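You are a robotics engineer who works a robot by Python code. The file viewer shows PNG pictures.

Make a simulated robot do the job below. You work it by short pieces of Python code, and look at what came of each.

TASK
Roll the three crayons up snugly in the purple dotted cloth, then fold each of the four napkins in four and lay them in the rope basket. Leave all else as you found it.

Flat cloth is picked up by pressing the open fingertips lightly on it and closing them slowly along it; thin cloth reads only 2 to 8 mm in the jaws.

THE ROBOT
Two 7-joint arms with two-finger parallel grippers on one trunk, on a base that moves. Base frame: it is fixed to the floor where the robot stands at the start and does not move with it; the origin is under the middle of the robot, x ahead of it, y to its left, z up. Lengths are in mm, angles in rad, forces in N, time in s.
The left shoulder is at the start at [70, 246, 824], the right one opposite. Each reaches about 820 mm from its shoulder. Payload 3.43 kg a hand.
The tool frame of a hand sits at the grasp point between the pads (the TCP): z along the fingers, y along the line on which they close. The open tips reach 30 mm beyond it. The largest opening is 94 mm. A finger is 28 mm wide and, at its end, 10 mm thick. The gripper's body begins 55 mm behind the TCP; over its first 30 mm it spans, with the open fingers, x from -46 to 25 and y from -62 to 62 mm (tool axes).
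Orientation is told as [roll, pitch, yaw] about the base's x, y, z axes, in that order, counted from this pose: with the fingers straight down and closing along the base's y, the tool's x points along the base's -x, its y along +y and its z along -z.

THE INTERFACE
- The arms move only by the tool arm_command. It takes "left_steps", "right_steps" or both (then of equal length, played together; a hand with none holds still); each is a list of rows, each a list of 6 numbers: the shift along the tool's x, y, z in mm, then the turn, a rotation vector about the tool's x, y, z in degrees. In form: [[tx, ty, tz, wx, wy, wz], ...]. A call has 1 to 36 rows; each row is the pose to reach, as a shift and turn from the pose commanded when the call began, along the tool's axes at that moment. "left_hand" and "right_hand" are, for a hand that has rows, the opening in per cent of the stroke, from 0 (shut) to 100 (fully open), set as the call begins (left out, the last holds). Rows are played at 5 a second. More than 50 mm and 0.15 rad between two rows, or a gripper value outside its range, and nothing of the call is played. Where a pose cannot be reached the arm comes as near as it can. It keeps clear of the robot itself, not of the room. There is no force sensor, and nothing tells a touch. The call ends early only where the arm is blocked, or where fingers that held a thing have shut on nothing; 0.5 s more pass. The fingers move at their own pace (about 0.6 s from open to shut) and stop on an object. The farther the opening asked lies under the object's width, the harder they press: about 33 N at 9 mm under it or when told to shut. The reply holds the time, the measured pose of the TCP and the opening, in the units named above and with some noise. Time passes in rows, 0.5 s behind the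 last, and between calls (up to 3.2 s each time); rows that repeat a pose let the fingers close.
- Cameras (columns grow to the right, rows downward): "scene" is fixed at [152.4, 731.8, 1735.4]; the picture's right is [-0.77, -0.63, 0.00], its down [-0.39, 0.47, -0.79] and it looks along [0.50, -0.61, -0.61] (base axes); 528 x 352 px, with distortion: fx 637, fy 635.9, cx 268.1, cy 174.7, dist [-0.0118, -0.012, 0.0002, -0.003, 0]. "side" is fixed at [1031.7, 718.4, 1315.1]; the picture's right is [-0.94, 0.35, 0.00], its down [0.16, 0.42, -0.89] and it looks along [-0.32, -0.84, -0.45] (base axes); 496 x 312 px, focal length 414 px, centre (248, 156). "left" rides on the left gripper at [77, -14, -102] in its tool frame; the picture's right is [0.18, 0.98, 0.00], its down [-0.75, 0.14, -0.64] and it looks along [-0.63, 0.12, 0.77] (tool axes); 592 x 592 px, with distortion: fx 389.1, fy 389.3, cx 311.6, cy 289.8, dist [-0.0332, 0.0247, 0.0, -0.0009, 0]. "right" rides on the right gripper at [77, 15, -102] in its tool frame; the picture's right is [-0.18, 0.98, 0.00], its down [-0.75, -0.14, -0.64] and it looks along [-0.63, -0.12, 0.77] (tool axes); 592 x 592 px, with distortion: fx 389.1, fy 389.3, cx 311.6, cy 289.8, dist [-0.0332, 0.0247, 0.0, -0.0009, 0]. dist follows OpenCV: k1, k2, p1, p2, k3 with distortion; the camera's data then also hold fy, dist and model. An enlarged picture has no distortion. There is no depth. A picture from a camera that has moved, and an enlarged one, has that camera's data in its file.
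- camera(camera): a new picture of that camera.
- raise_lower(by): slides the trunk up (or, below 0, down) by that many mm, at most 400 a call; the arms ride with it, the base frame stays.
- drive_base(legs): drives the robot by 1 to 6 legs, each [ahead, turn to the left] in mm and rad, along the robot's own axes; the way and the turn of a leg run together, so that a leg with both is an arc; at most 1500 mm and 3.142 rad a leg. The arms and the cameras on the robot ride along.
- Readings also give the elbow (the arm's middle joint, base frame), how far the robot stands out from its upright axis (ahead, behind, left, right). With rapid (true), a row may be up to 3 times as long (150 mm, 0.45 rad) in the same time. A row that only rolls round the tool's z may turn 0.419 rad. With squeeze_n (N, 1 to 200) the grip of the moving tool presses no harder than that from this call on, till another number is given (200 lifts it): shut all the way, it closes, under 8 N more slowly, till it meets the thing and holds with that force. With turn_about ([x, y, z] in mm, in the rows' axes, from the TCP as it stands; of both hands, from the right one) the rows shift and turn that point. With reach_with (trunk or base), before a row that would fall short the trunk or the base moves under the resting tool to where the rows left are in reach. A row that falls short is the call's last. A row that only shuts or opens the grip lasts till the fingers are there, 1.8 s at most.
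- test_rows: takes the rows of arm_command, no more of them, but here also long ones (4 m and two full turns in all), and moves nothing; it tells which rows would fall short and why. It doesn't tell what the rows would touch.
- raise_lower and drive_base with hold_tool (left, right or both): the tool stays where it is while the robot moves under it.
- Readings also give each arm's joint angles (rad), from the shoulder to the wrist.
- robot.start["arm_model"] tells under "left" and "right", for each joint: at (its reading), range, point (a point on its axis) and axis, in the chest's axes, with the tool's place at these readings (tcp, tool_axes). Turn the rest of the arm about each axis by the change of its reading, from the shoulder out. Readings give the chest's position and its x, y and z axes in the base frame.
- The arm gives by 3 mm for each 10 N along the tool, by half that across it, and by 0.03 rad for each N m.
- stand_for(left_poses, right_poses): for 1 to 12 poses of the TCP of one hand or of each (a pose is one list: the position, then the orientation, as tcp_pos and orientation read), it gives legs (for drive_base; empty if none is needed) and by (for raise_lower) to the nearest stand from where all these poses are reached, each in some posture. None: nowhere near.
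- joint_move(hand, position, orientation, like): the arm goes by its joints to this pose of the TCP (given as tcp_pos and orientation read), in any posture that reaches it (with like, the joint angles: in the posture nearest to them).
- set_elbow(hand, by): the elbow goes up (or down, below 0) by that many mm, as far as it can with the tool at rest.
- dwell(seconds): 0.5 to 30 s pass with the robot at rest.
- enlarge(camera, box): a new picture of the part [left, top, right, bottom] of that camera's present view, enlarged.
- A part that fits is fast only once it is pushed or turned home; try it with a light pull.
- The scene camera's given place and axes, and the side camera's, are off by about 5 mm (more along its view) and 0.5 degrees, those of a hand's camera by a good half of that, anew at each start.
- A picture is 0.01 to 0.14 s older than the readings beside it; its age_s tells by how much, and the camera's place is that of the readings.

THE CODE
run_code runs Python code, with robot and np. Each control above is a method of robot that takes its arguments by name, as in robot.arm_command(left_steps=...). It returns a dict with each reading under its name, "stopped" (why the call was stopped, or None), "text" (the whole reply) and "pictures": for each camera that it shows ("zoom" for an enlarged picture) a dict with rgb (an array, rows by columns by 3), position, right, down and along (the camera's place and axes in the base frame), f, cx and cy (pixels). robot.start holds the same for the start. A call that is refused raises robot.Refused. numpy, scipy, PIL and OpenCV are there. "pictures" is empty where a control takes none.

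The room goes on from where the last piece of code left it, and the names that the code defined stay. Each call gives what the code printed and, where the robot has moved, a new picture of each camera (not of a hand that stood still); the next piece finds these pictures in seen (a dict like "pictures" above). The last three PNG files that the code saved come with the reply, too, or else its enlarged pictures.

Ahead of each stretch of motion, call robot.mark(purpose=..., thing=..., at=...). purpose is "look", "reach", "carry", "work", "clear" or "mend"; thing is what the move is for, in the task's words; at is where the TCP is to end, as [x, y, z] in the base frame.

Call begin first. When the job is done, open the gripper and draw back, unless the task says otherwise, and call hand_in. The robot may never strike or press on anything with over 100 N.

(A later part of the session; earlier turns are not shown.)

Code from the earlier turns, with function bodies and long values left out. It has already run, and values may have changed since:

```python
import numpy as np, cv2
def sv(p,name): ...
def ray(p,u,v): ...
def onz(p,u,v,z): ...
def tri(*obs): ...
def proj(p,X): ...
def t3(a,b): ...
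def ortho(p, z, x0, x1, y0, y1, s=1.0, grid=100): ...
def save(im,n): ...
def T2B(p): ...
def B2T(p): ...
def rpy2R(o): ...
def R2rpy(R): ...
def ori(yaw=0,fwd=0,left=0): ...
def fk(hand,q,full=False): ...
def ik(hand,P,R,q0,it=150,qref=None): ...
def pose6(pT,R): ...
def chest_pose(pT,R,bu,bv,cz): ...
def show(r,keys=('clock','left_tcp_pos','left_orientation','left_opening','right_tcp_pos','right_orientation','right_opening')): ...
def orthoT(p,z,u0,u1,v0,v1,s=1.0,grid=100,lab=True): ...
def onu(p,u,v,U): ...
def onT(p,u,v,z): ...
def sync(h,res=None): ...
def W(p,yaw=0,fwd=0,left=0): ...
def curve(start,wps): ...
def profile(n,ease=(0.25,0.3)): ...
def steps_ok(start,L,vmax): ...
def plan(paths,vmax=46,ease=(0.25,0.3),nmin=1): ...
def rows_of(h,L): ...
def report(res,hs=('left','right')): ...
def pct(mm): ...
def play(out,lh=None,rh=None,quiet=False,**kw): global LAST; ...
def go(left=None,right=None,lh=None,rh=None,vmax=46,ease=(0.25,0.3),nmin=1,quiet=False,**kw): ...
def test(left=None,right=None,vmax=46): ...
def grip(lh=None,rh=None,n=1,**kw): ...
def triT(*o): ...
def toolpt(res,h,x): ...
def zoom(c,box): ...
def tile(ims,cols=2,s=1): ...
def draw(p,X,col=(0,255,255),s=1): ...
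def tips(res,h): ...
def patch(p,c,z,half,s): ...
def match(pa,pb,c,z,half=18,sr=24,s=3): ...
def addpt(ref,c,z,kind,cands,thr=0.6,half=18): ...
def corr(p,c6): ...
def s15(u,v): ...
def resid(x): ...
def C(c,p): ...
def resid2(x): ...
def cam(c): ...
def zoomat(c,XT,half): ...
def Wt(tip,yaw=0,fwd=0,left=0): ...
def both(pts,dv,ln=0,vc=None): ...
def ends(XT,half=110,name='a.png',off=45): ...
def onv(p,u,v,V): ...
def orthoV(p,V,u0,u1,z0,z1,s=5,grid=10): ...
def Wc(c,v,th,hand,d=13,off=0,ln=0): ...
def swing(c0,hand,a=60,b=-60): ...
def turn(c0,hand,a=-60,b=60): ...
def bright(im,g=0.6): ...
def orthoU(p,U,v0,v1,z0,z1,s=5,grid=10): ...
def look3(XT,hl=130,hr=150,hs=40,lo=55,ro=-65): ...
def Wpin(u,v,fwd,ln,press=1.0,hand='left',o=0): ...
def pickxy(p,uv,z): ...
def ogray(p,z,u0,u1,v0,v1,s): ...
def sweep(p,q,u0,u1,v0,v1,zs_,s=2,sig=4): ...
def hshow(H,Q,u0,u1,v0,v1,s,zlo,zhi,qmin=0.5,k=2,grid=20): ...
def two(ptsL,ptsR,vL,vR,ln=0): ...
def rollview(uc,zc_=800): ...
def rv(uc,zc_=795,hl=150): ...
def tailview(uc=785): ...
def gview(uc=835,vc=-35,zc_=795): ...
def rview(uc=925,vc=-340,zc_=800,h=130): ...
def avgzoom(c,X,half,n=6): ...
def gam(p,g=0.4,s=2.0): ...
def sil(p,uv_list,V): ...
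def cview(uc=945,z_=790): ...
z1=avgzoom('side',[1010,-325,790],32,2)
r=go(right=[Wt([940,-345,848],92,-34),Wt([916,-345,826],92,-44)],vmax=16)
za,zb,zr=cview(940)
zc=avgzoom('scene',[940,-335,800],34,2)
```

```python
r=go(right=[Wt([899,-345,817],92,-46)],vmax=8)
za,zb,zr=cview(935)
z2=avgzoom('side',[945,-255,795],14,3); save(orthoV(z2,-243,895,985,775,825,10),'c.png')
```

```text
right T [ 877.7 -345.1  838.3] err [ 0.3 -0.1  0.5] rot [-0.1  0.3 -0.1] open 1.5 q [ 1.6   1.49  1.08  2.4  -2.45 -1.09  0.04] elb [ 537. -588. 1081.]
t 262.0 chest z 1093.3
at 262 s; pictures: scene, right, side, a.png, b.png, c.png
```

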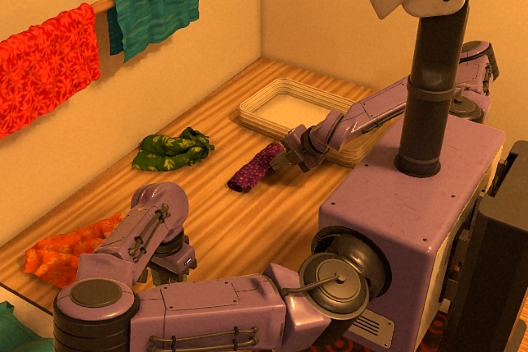

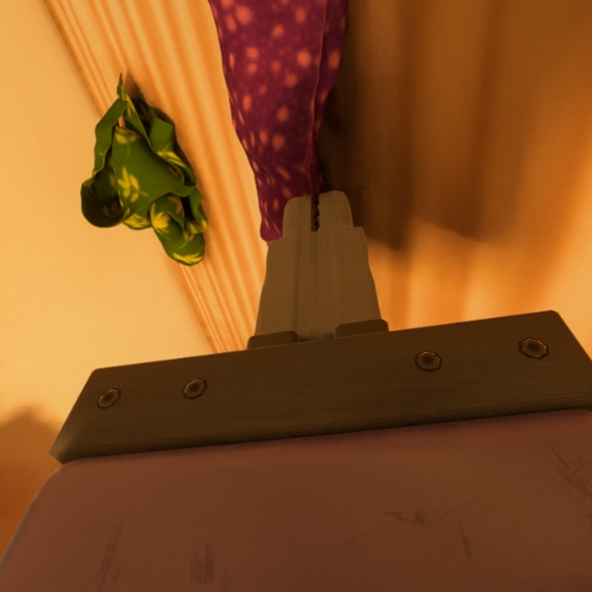

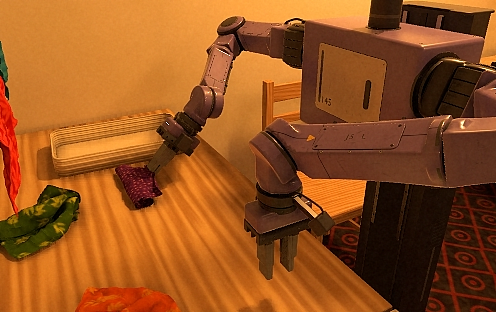

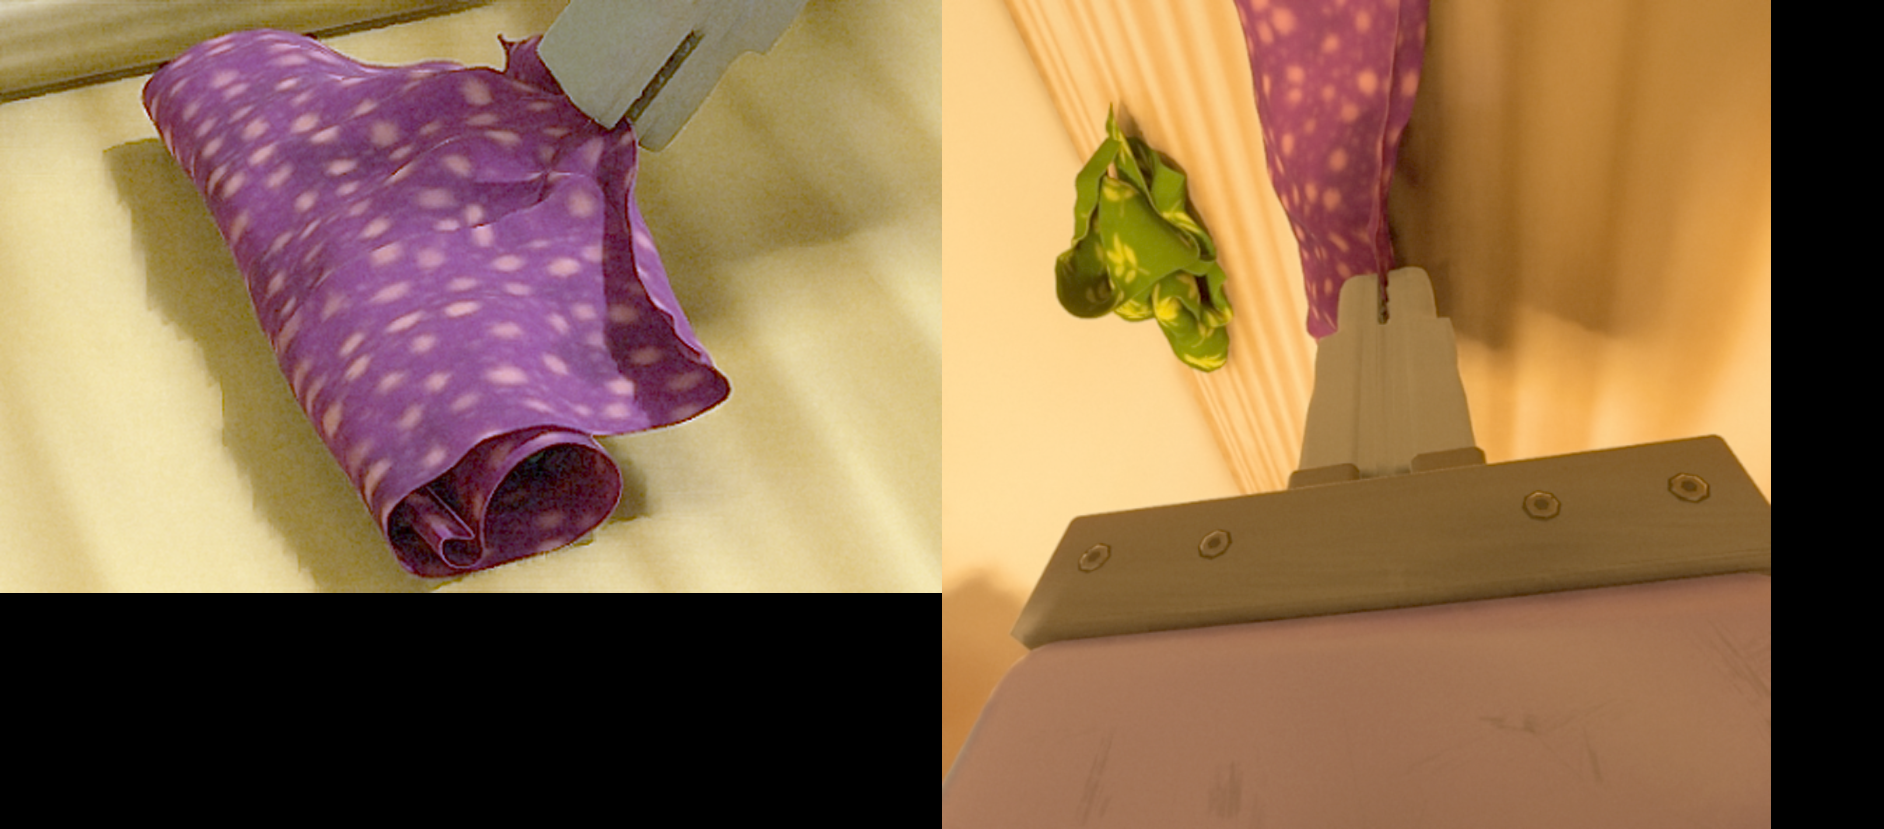

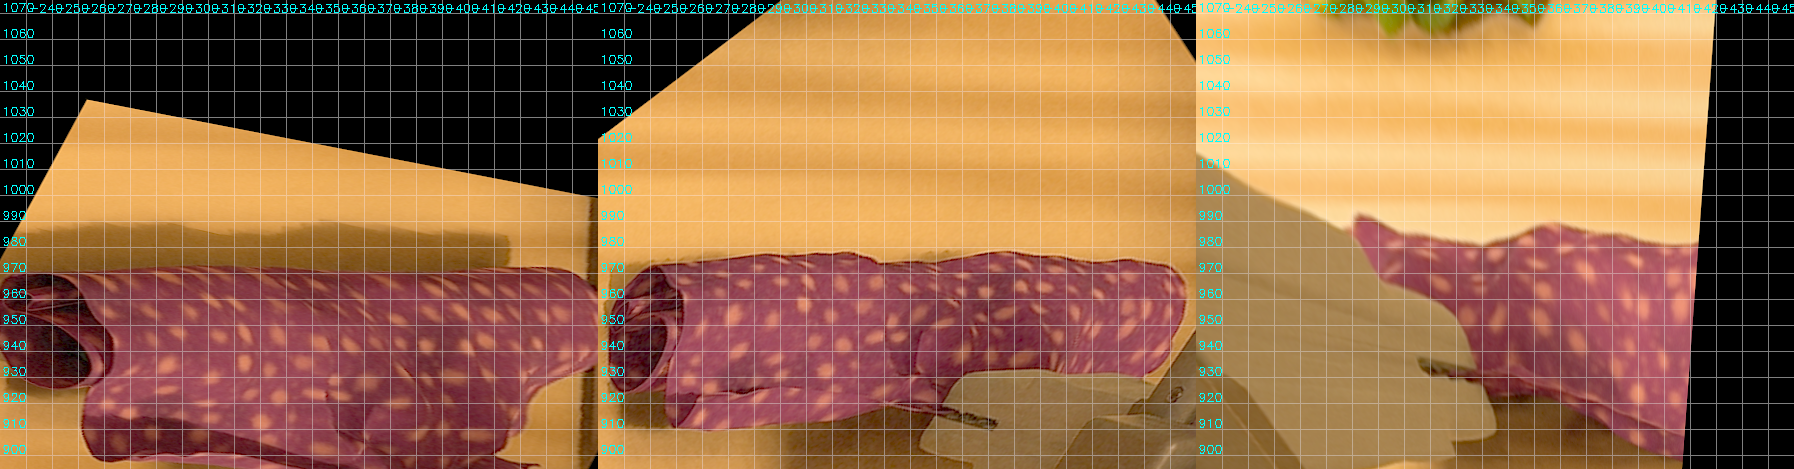

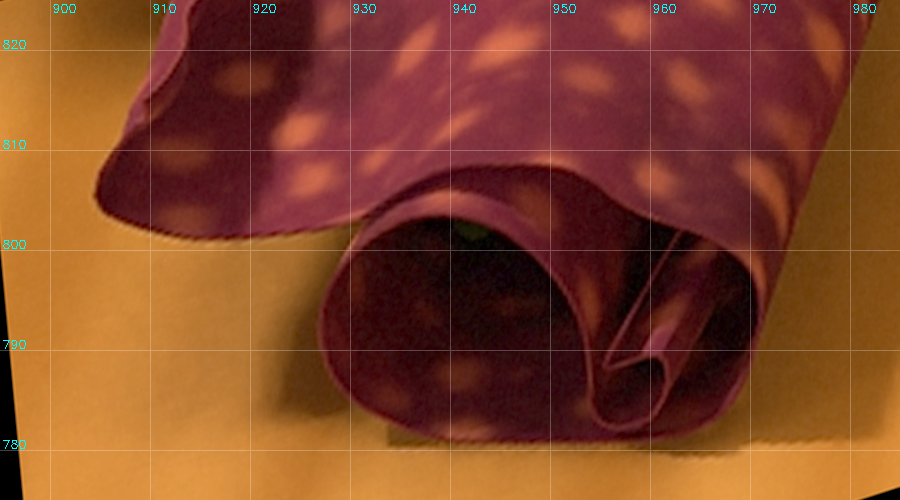

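```python
r=go(right=[Wt([894,-345,808],92,-46),Wt([895,-345,797],92,-44)],vmax=8,quiet=True)
r=grip(rh=13)
robot.mark(purpose='reach',thing='rolled purple dotted cloth',at=Wt([945,-341,825],92,0)[0].tolist())
r=go(right=[Wt([883,-345,808],92,-42),Wt([888,-344,834],92,-28)],vmax=22,quiet=True,ease=(0.3,0.0))
r=go(right=[Wt([918,-342,842],92,-12),Wt([944,-341,828],92,0)],vmax=26,rh=56,ease=(0.0,0.4))
za,zb,zr=cview(935)
z2=avgzoom('side',[945,-255,795],14,3); z3_=avgzoom('scene',[935,-335,795],34,2); save(tile([orthoV(z2,-243,885,985,775,825,9),gam(z3_,0.5,1.7)],2),'c.png')
```

```text
right T [ 874.1 -344.8  818.2] err [-0.   0.2 -0.4] rot [ 0.   0.2 -0.1] open 12.5 q [ 1.58  1.46  1.05  2.37 -2.47 -1.07  0.07] elb [ 546. -586. 1079.]
t 264.1 chest z 1093.3
right T [ 944.2 -340.7  857.6] err [ 0.2  0.3 -0.4] rot [ 0.1  0.  -0. ] open 56.2 q [ 1.75  0.98  1.22  1.69 -1.01 -1.62 -0.43] elb [ 672. -526. 1116.]
t 267.6 chest z 1092.3
at 268 s; pictures: scene, right, side, a.png, b.png, c.png
```

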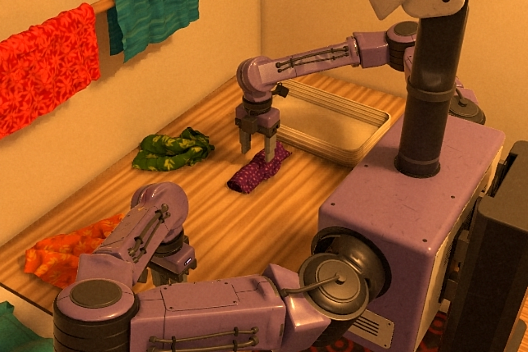

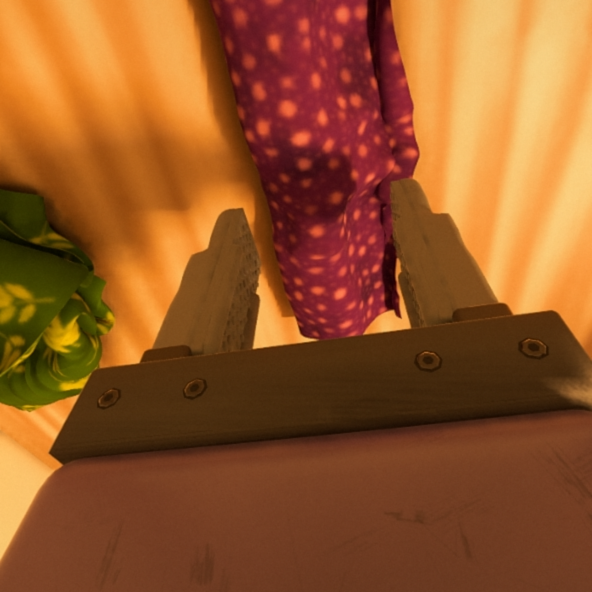

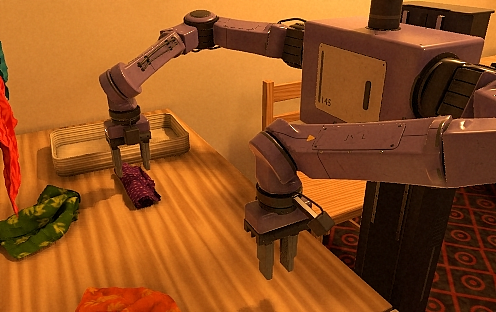

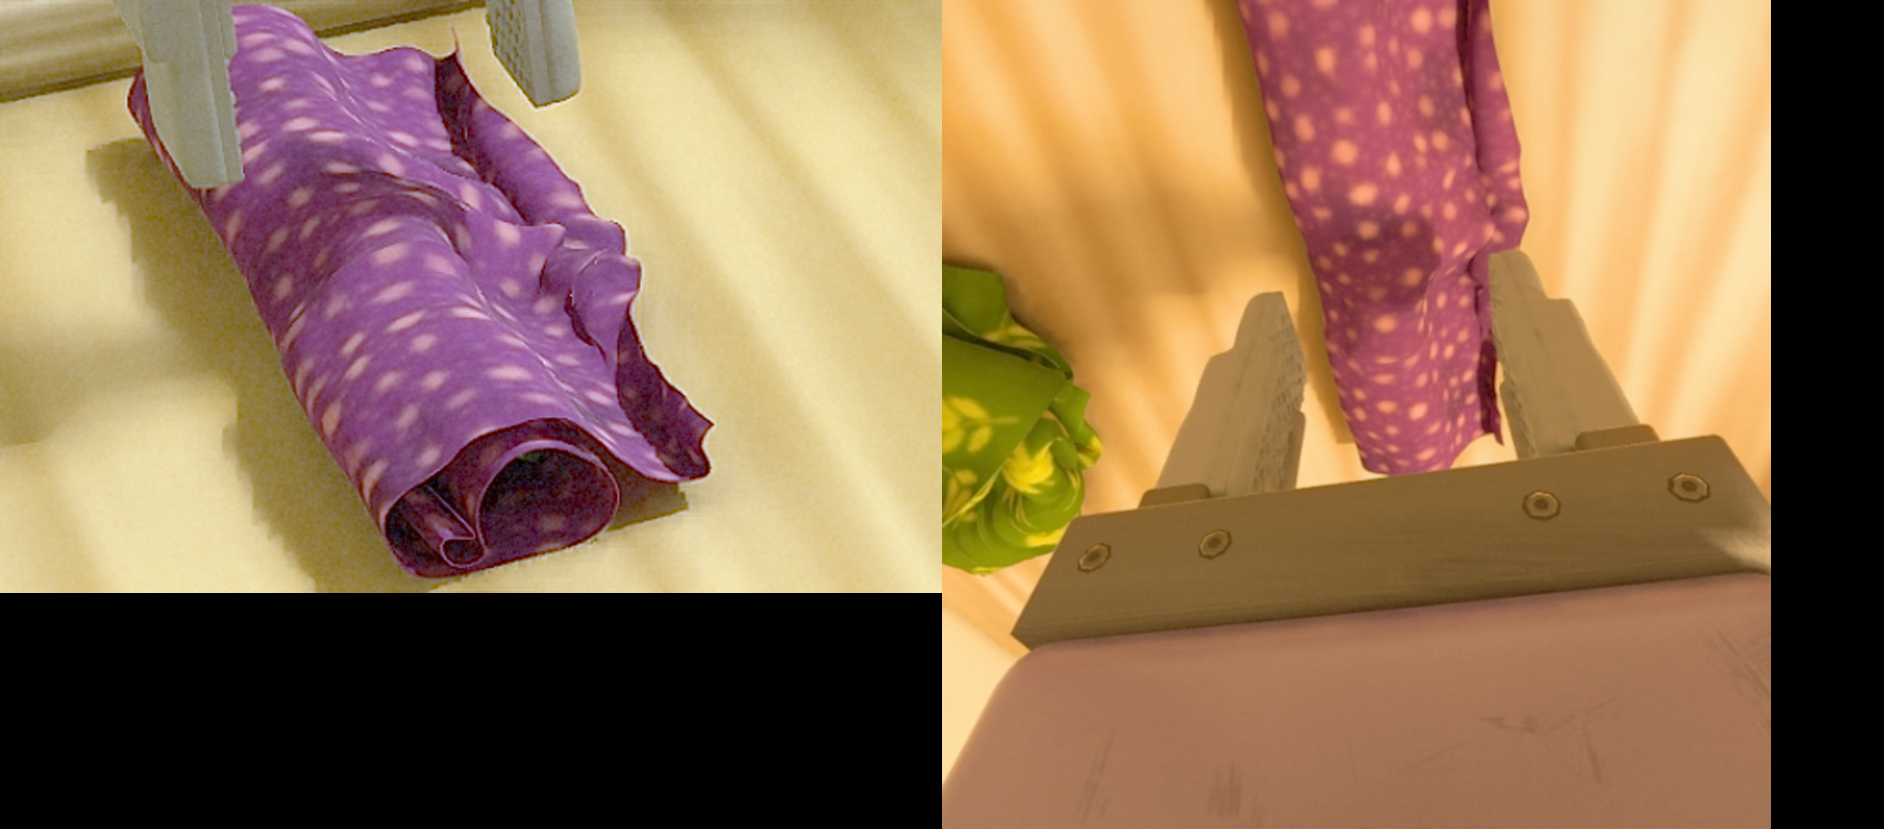

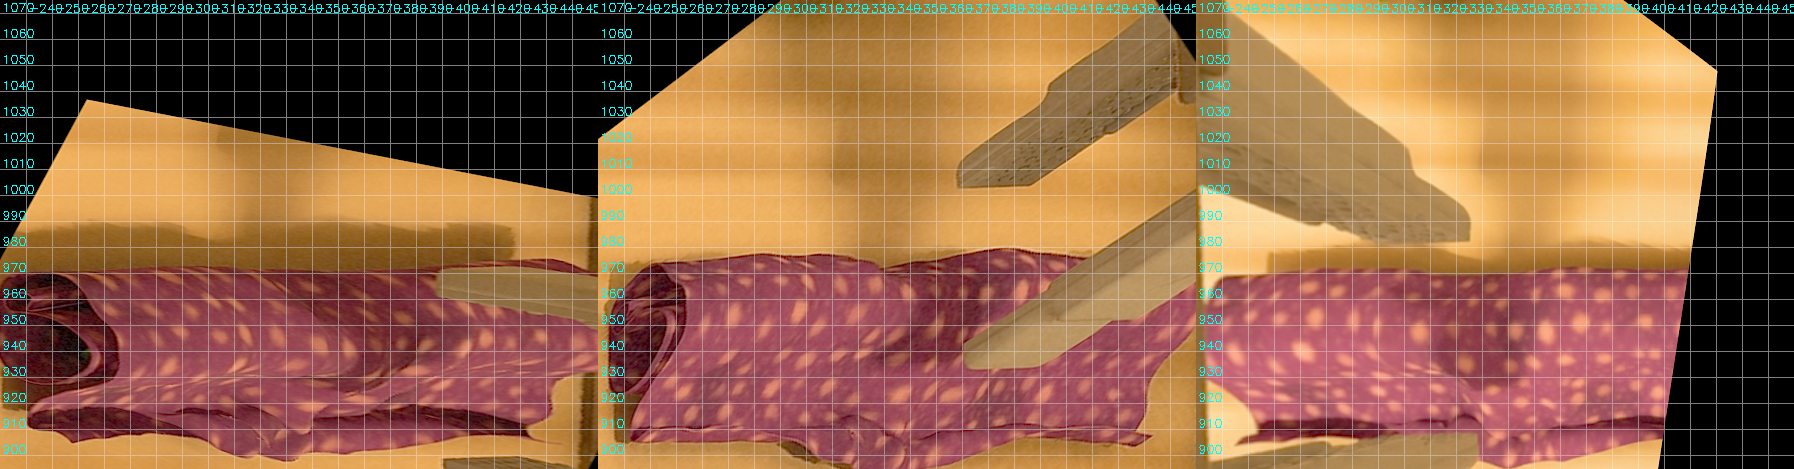

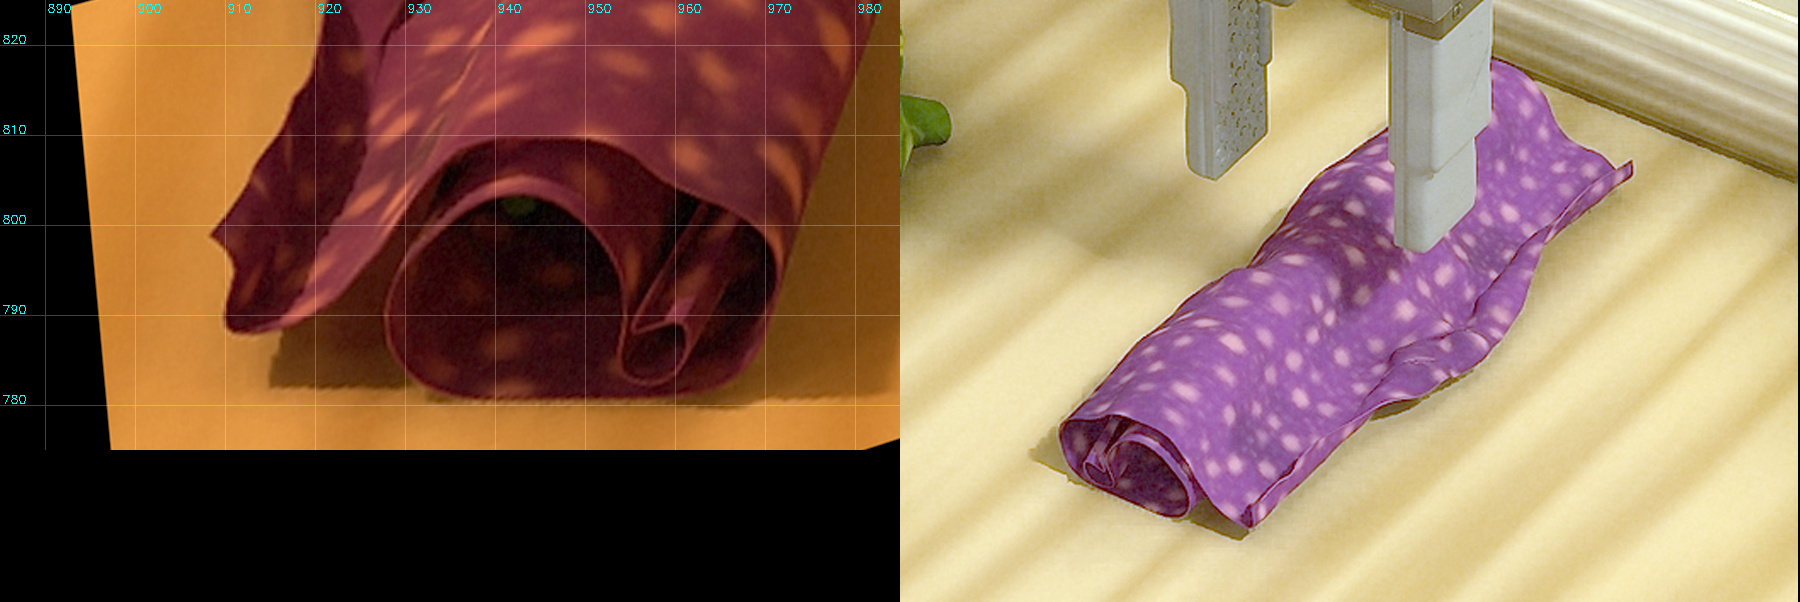

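```python
robot.mark(purpose='reach',thing='rolled purple dotted cloth',at=Wt([949,-343,782],92,0)[0].tolist())
r=go(right=[Wt([948,-342,806],92,0),Wt([949,-343,781.6],92,0)],vmax=14,rh=51,quiet=True)
r=grip(rh=13,squeeze_n=9); print(r['right_opening'])
za,zb,zr=cview(940)
z3_=avgzoom('scene',[935,-335,795],34,2); save(gam(z3_,0.5,2.2),'b.png')
```

```text
right T [ 949.  -343.2  812. ] err [-0.  -0.2  0.4] rot [ 0.1  0.  -0. ] open 28.9 q [ 1.66  0.95  1.21  1.63 -1.09 -1.52 -0.49] elb [ 679. -520. 1098.]
t 271.1 chest z 1091.4
28.9
at 271 s; pictures: scene, right, side, a.png, b.png
```

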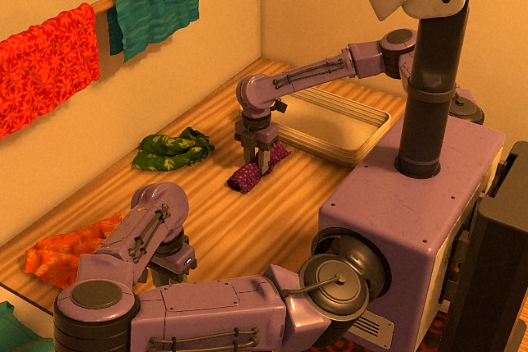

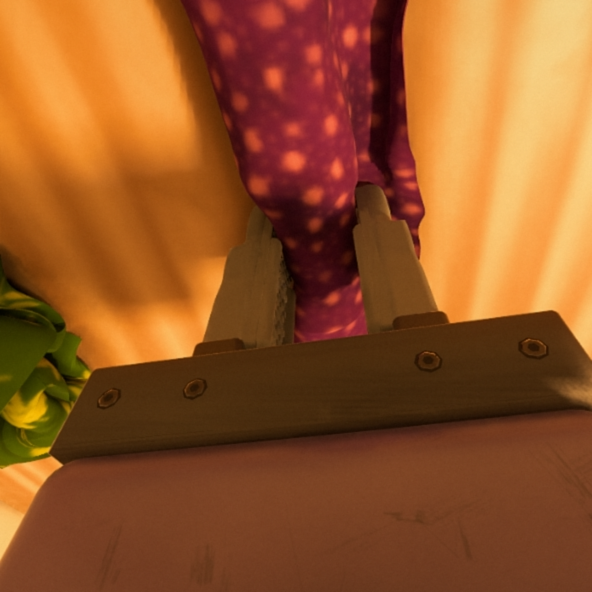

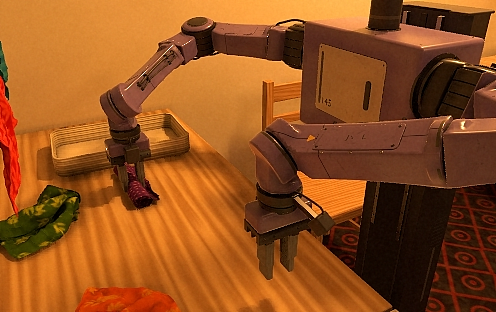

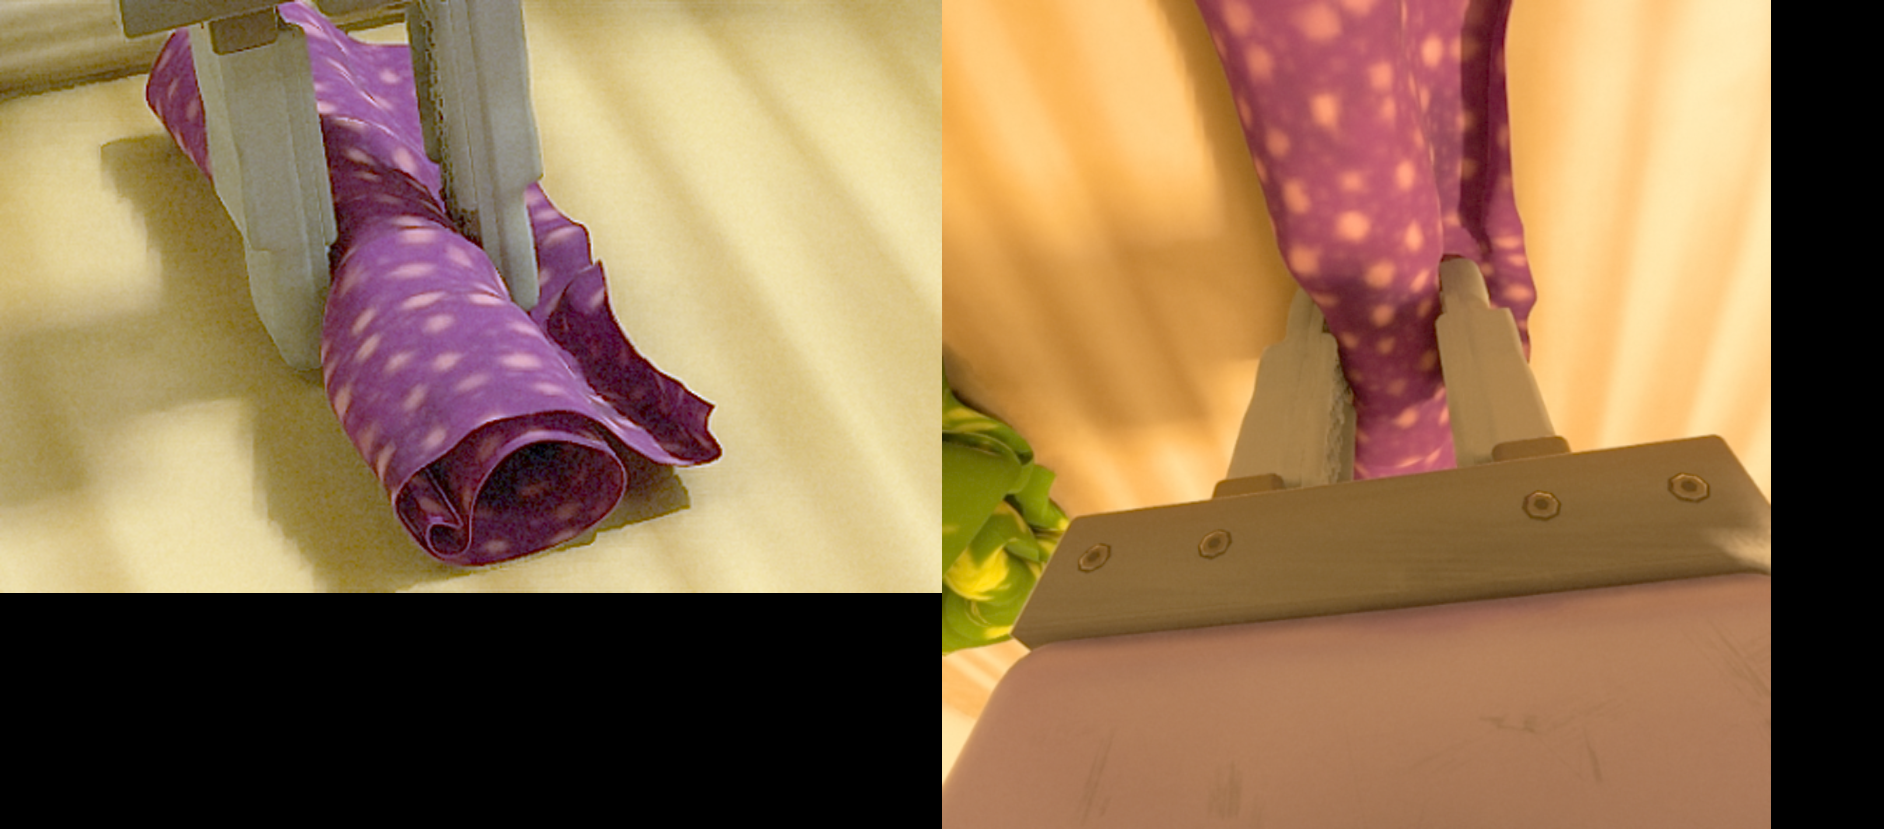

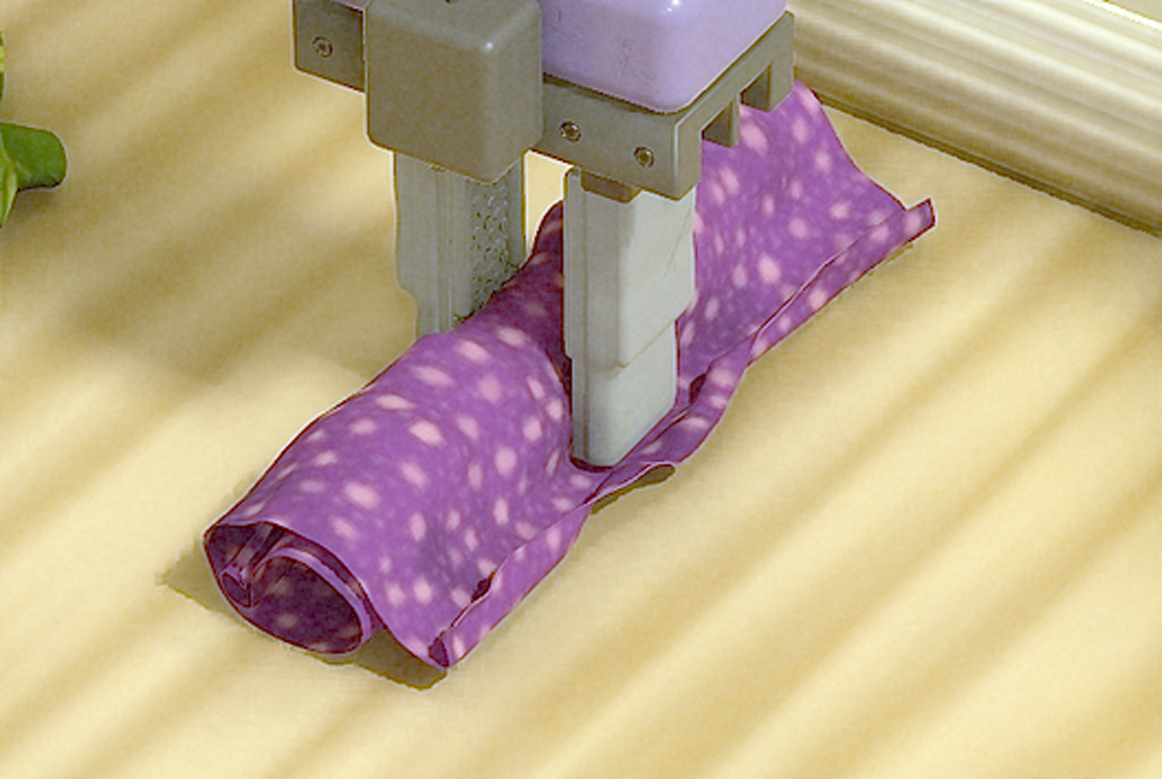

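```python
robot.mark(purpose='work',thing='rolled purple dotted cloth',at=Wt([965,-343,812],92,-52)[0].tolist())
r=go(right=[Wt([951,-343,796],92,-12),Wt([966,-343,813],92,-52)],vmax=18); print(r['right_opening'])
za,zb,zr=cview(955)
z3_=avgzoom('scene',[955,-335,810],34,2); z2=avgzoom('side',[960,-255,815],16,2); save(tile([orthoV(z2,-243,905,1005,775,850,8),gam(z3_,0.5,1.7)],2),'b.png')
```

```text
right T [ 942.7 -343.3  831.5] err [ 0.4 -0.3  0. ] rot [ 0.2  0.2 -0.1] open 17.5 q [ 1.54  1.32  1.14  2.2  -2.59 -1.    0.15] elb [ 586. -575. 1076.]
t 275.5 chest z 1091.3
17.5
at 275 s; pictures: scene, right, side, a.png, b.png
```

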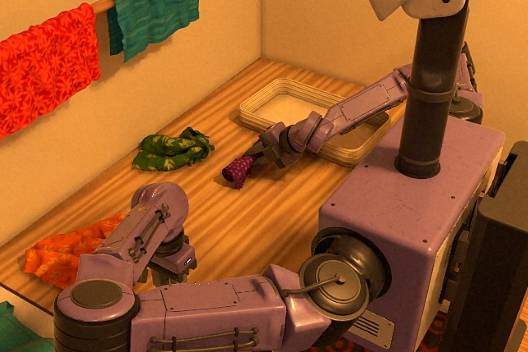

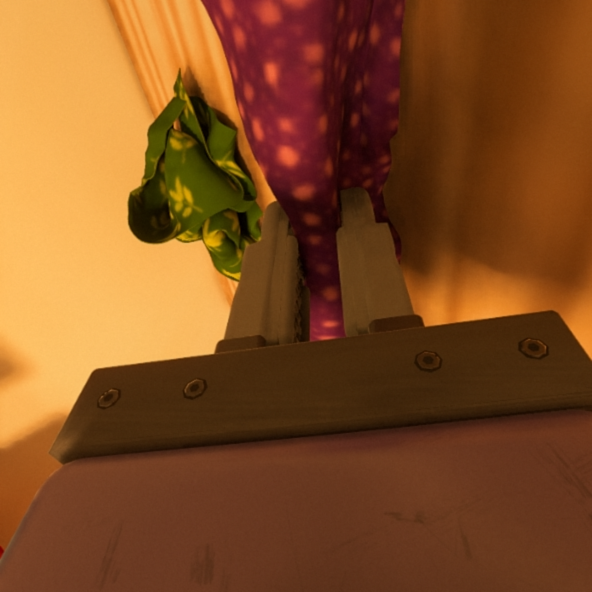

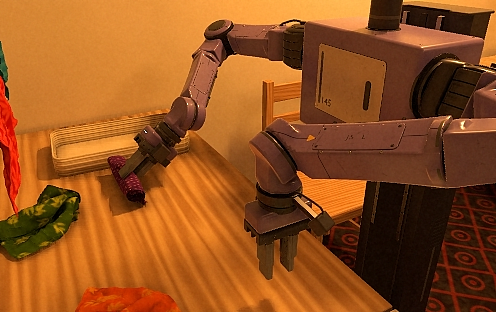

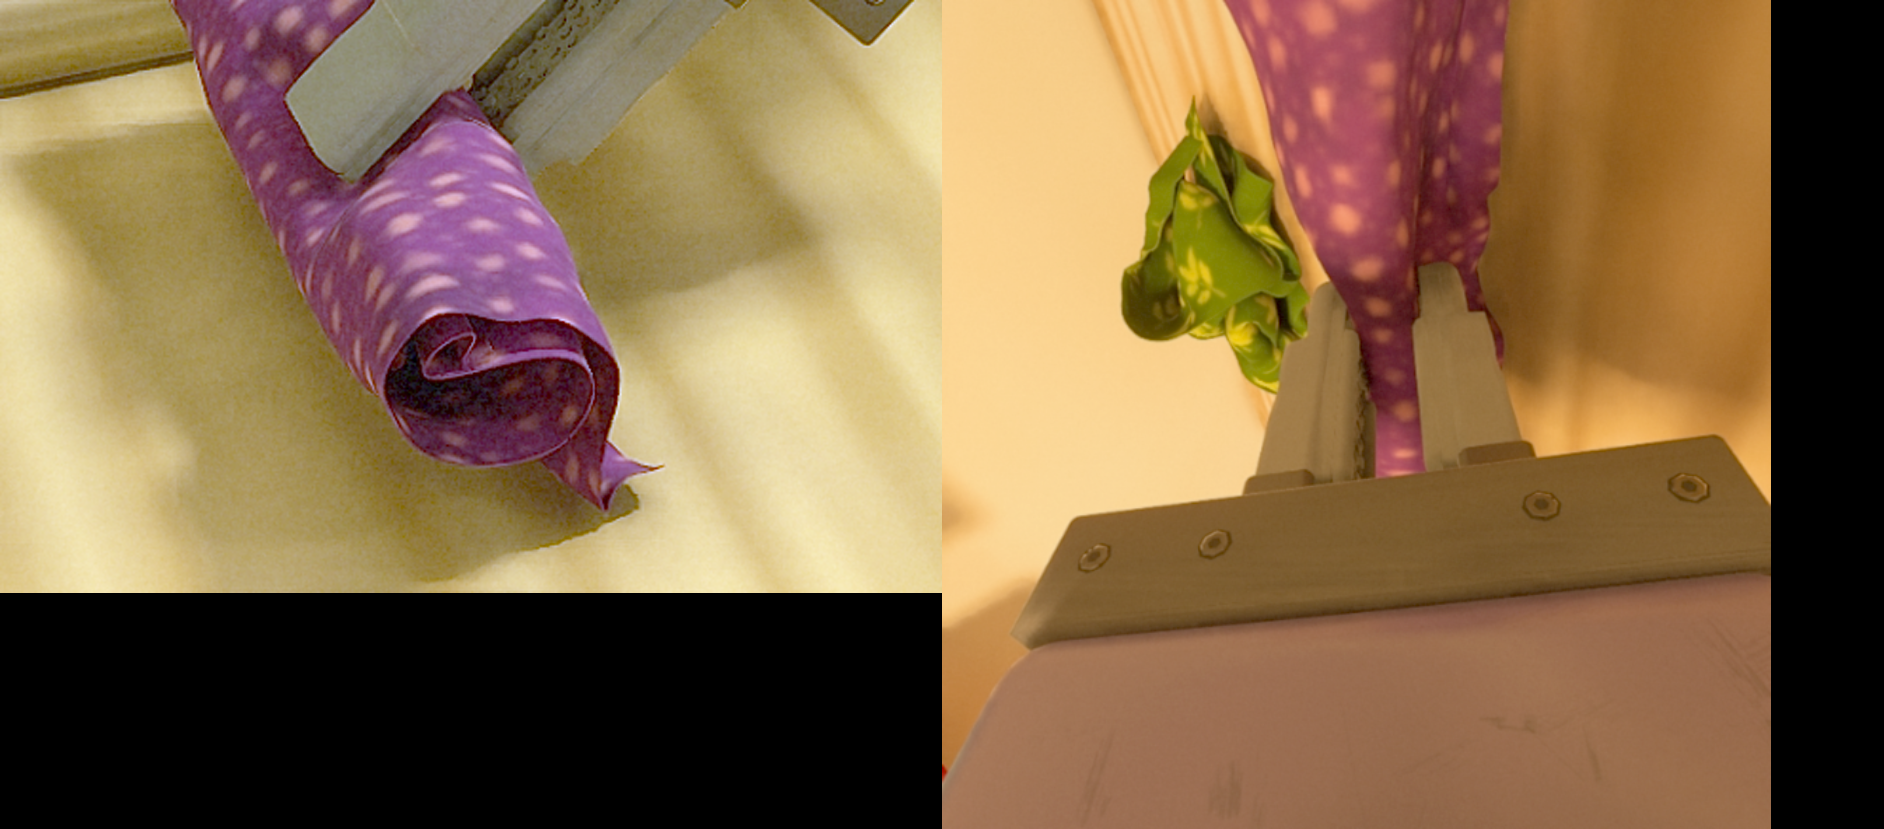

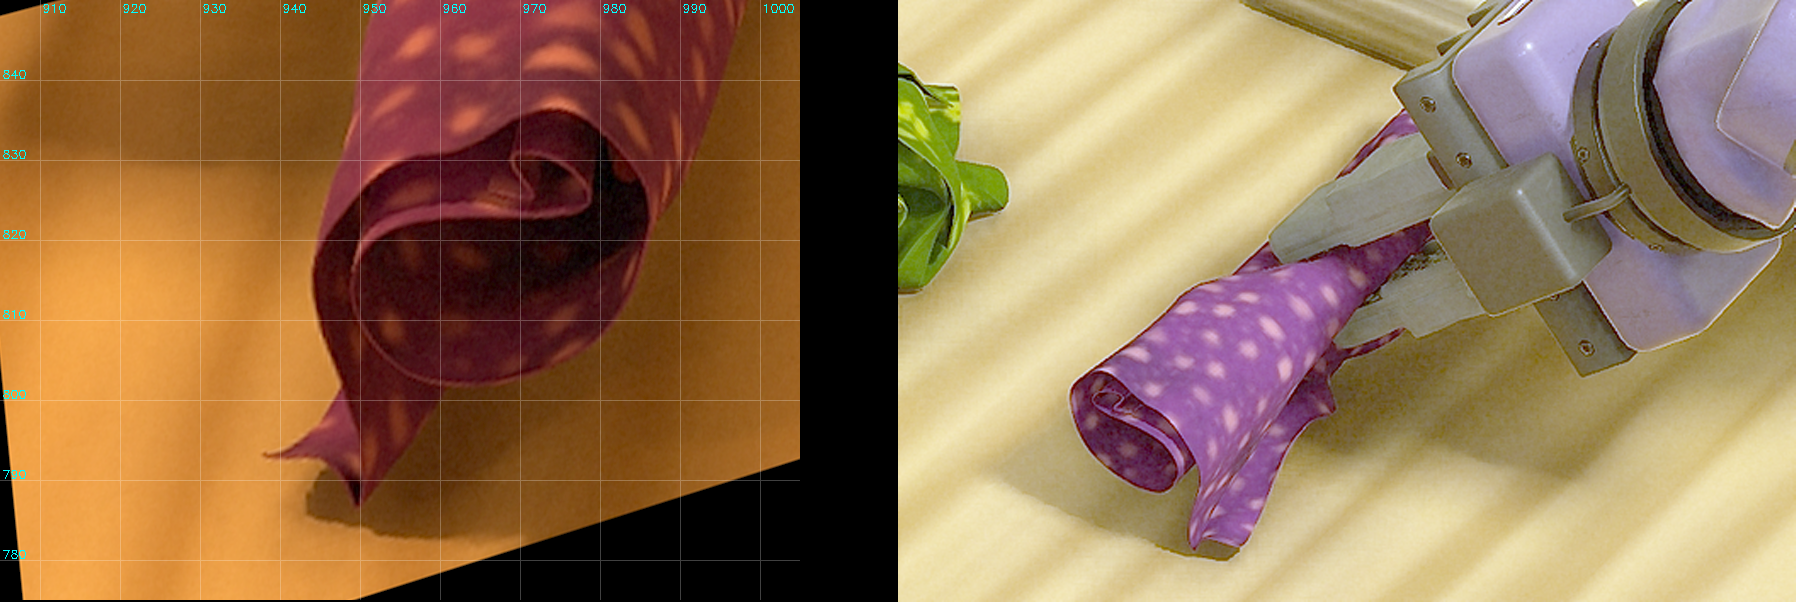

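```python
robot.mark(purpose='carry',thing='rolled purple dotted cloth',at=Wt([925,-343,798.5],92,-40)[0].tolist())
r=go(right=[Wt([959,-343,805],92,-52),Wt([944,-343,800.5],92,-52),Wt([924,-343,797.5],92,-48)],vmax=10); print(r['right_opening'])
za,zb,zr=cview(925)
z3_=avgzoom('scene',[925,-335,800],34,2); z2=avgzoom('side',[925,-255,800],16,2); save(tile([orthoV(z2,-243,875,975,775,835,8),gam(z3_,0.5,1.7)],2),'b.png')
```

```text
right T [ 901.6 -343.   817.8] err [-0.1 -0.   0.2] rot [-0.2  0.1 -0.1] open 17.5 q [ 1.53  1.39  1.1   2.3  -2.56 -1.04  0.13] elb [ 564. -581. 1075.]
t 277.2 chest z 1091.3
17.5
at 277 s; pictures: scene, right, side, a.png, b.png
```

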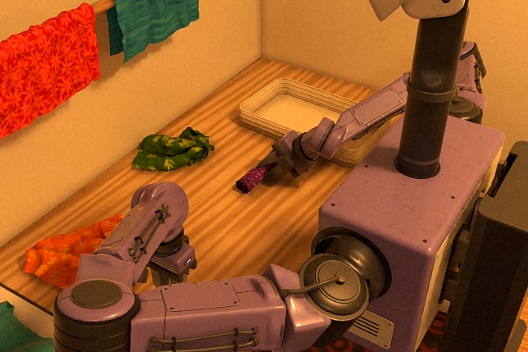

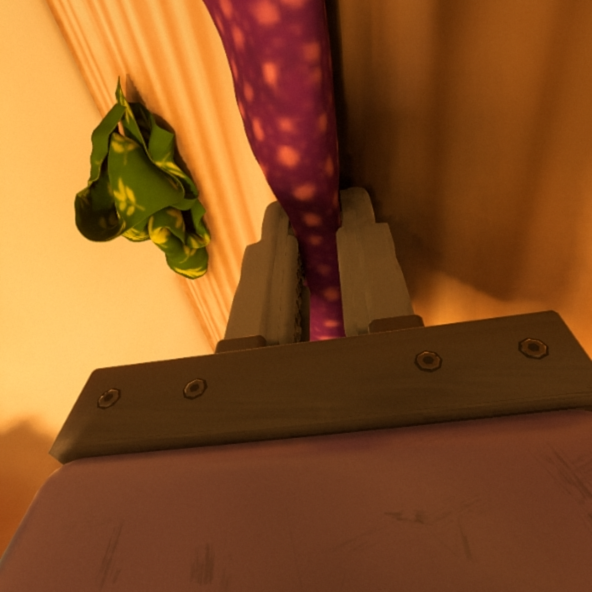

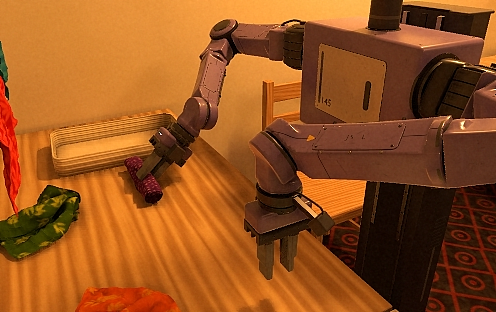

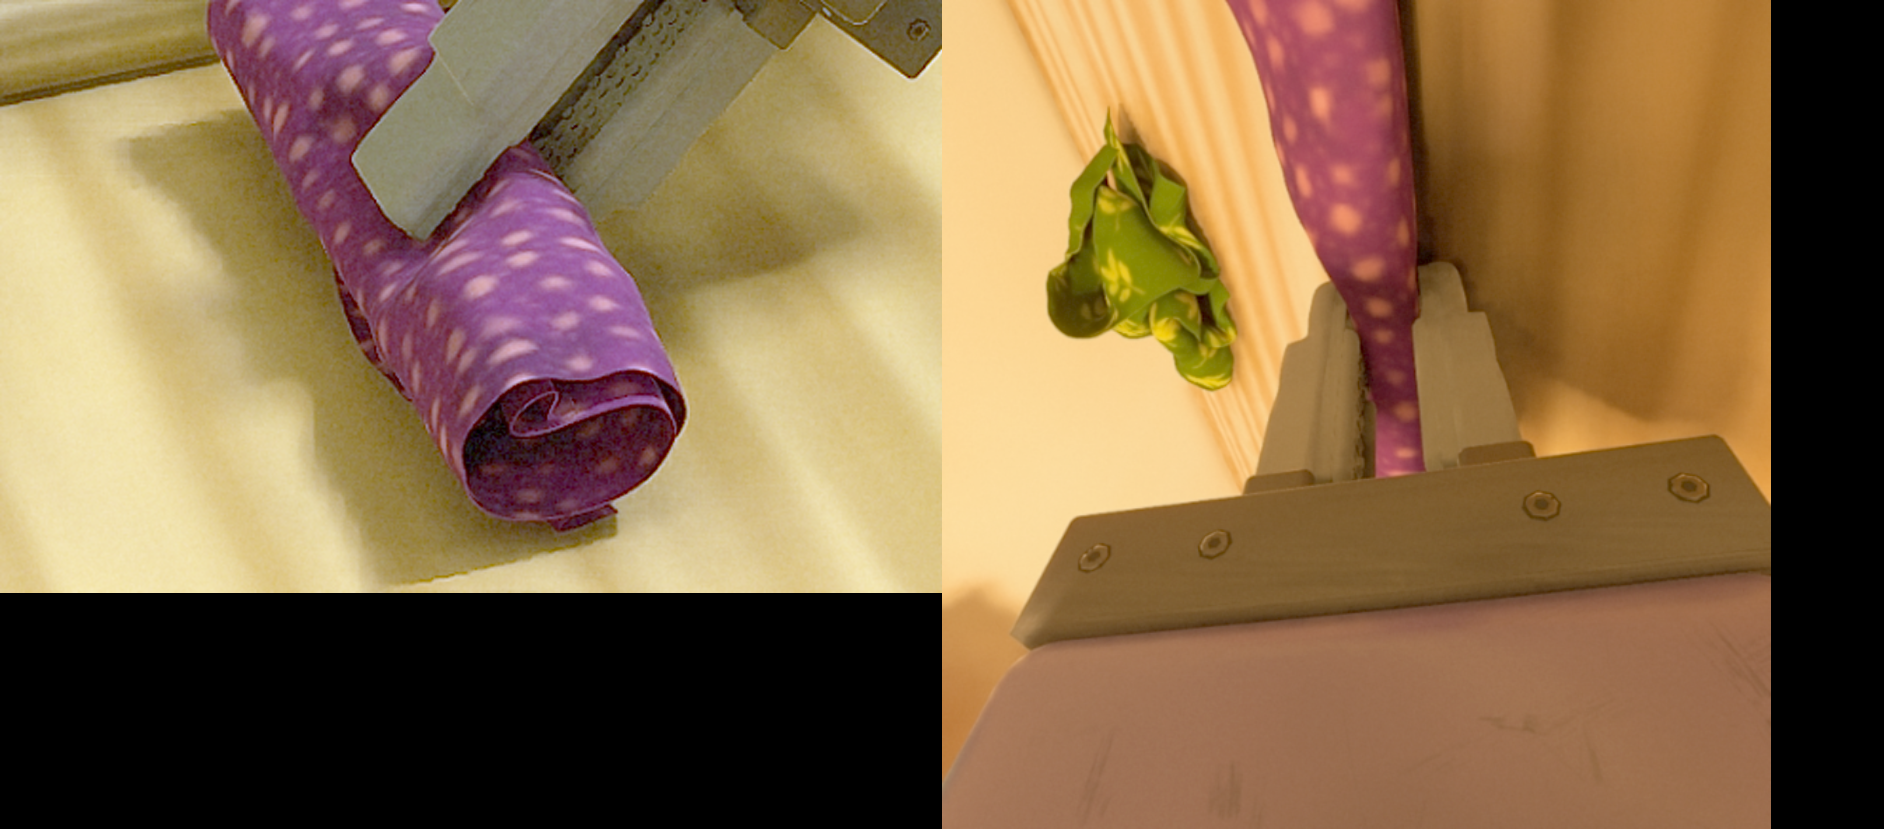

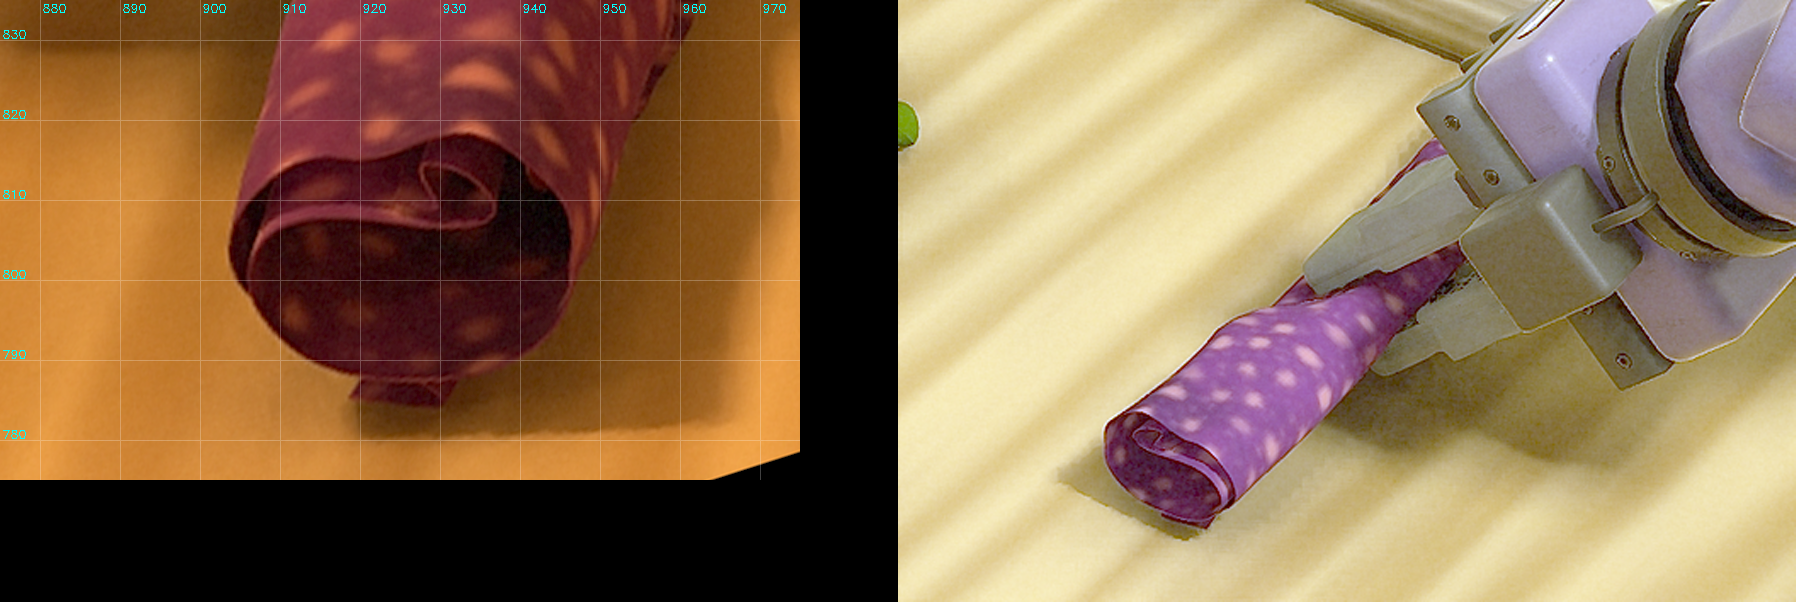

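```python
r=go(right=[Wt([923,-343,796.3],92,-38)],vmax=8,quiet=True)
robot.mark(purpose='clear',thing='rolled purple dotted cloth',at=Wt([900,-343,835],92,-30)[0].tolist())
r=grip(rh=31); 
za,zb,zr=cview(925)
z3_=avgzoom('scene',[925,-335,800],34,2); z2=avgzoom('side',[925,-255,800],16,2); save(tile([orthoV(z2,-243,875,975,775,835,8),gam(z3_,0.5,1.7)],2),'b.png')
```

```text
right T [ 904.5 -343.   820.1] err [-0.  -0.   0.2] rot [ 0.1 -0.1 -0.1] open 31.5 q [ 1.55  1.36  1.18  2.25 -2.2  -1.1  -0.06] elb [ 575. -579. 1079.]
t 279.1 chest z 1091.7
at 279 s; pictures: scene, right, side, a.png, b.png
```

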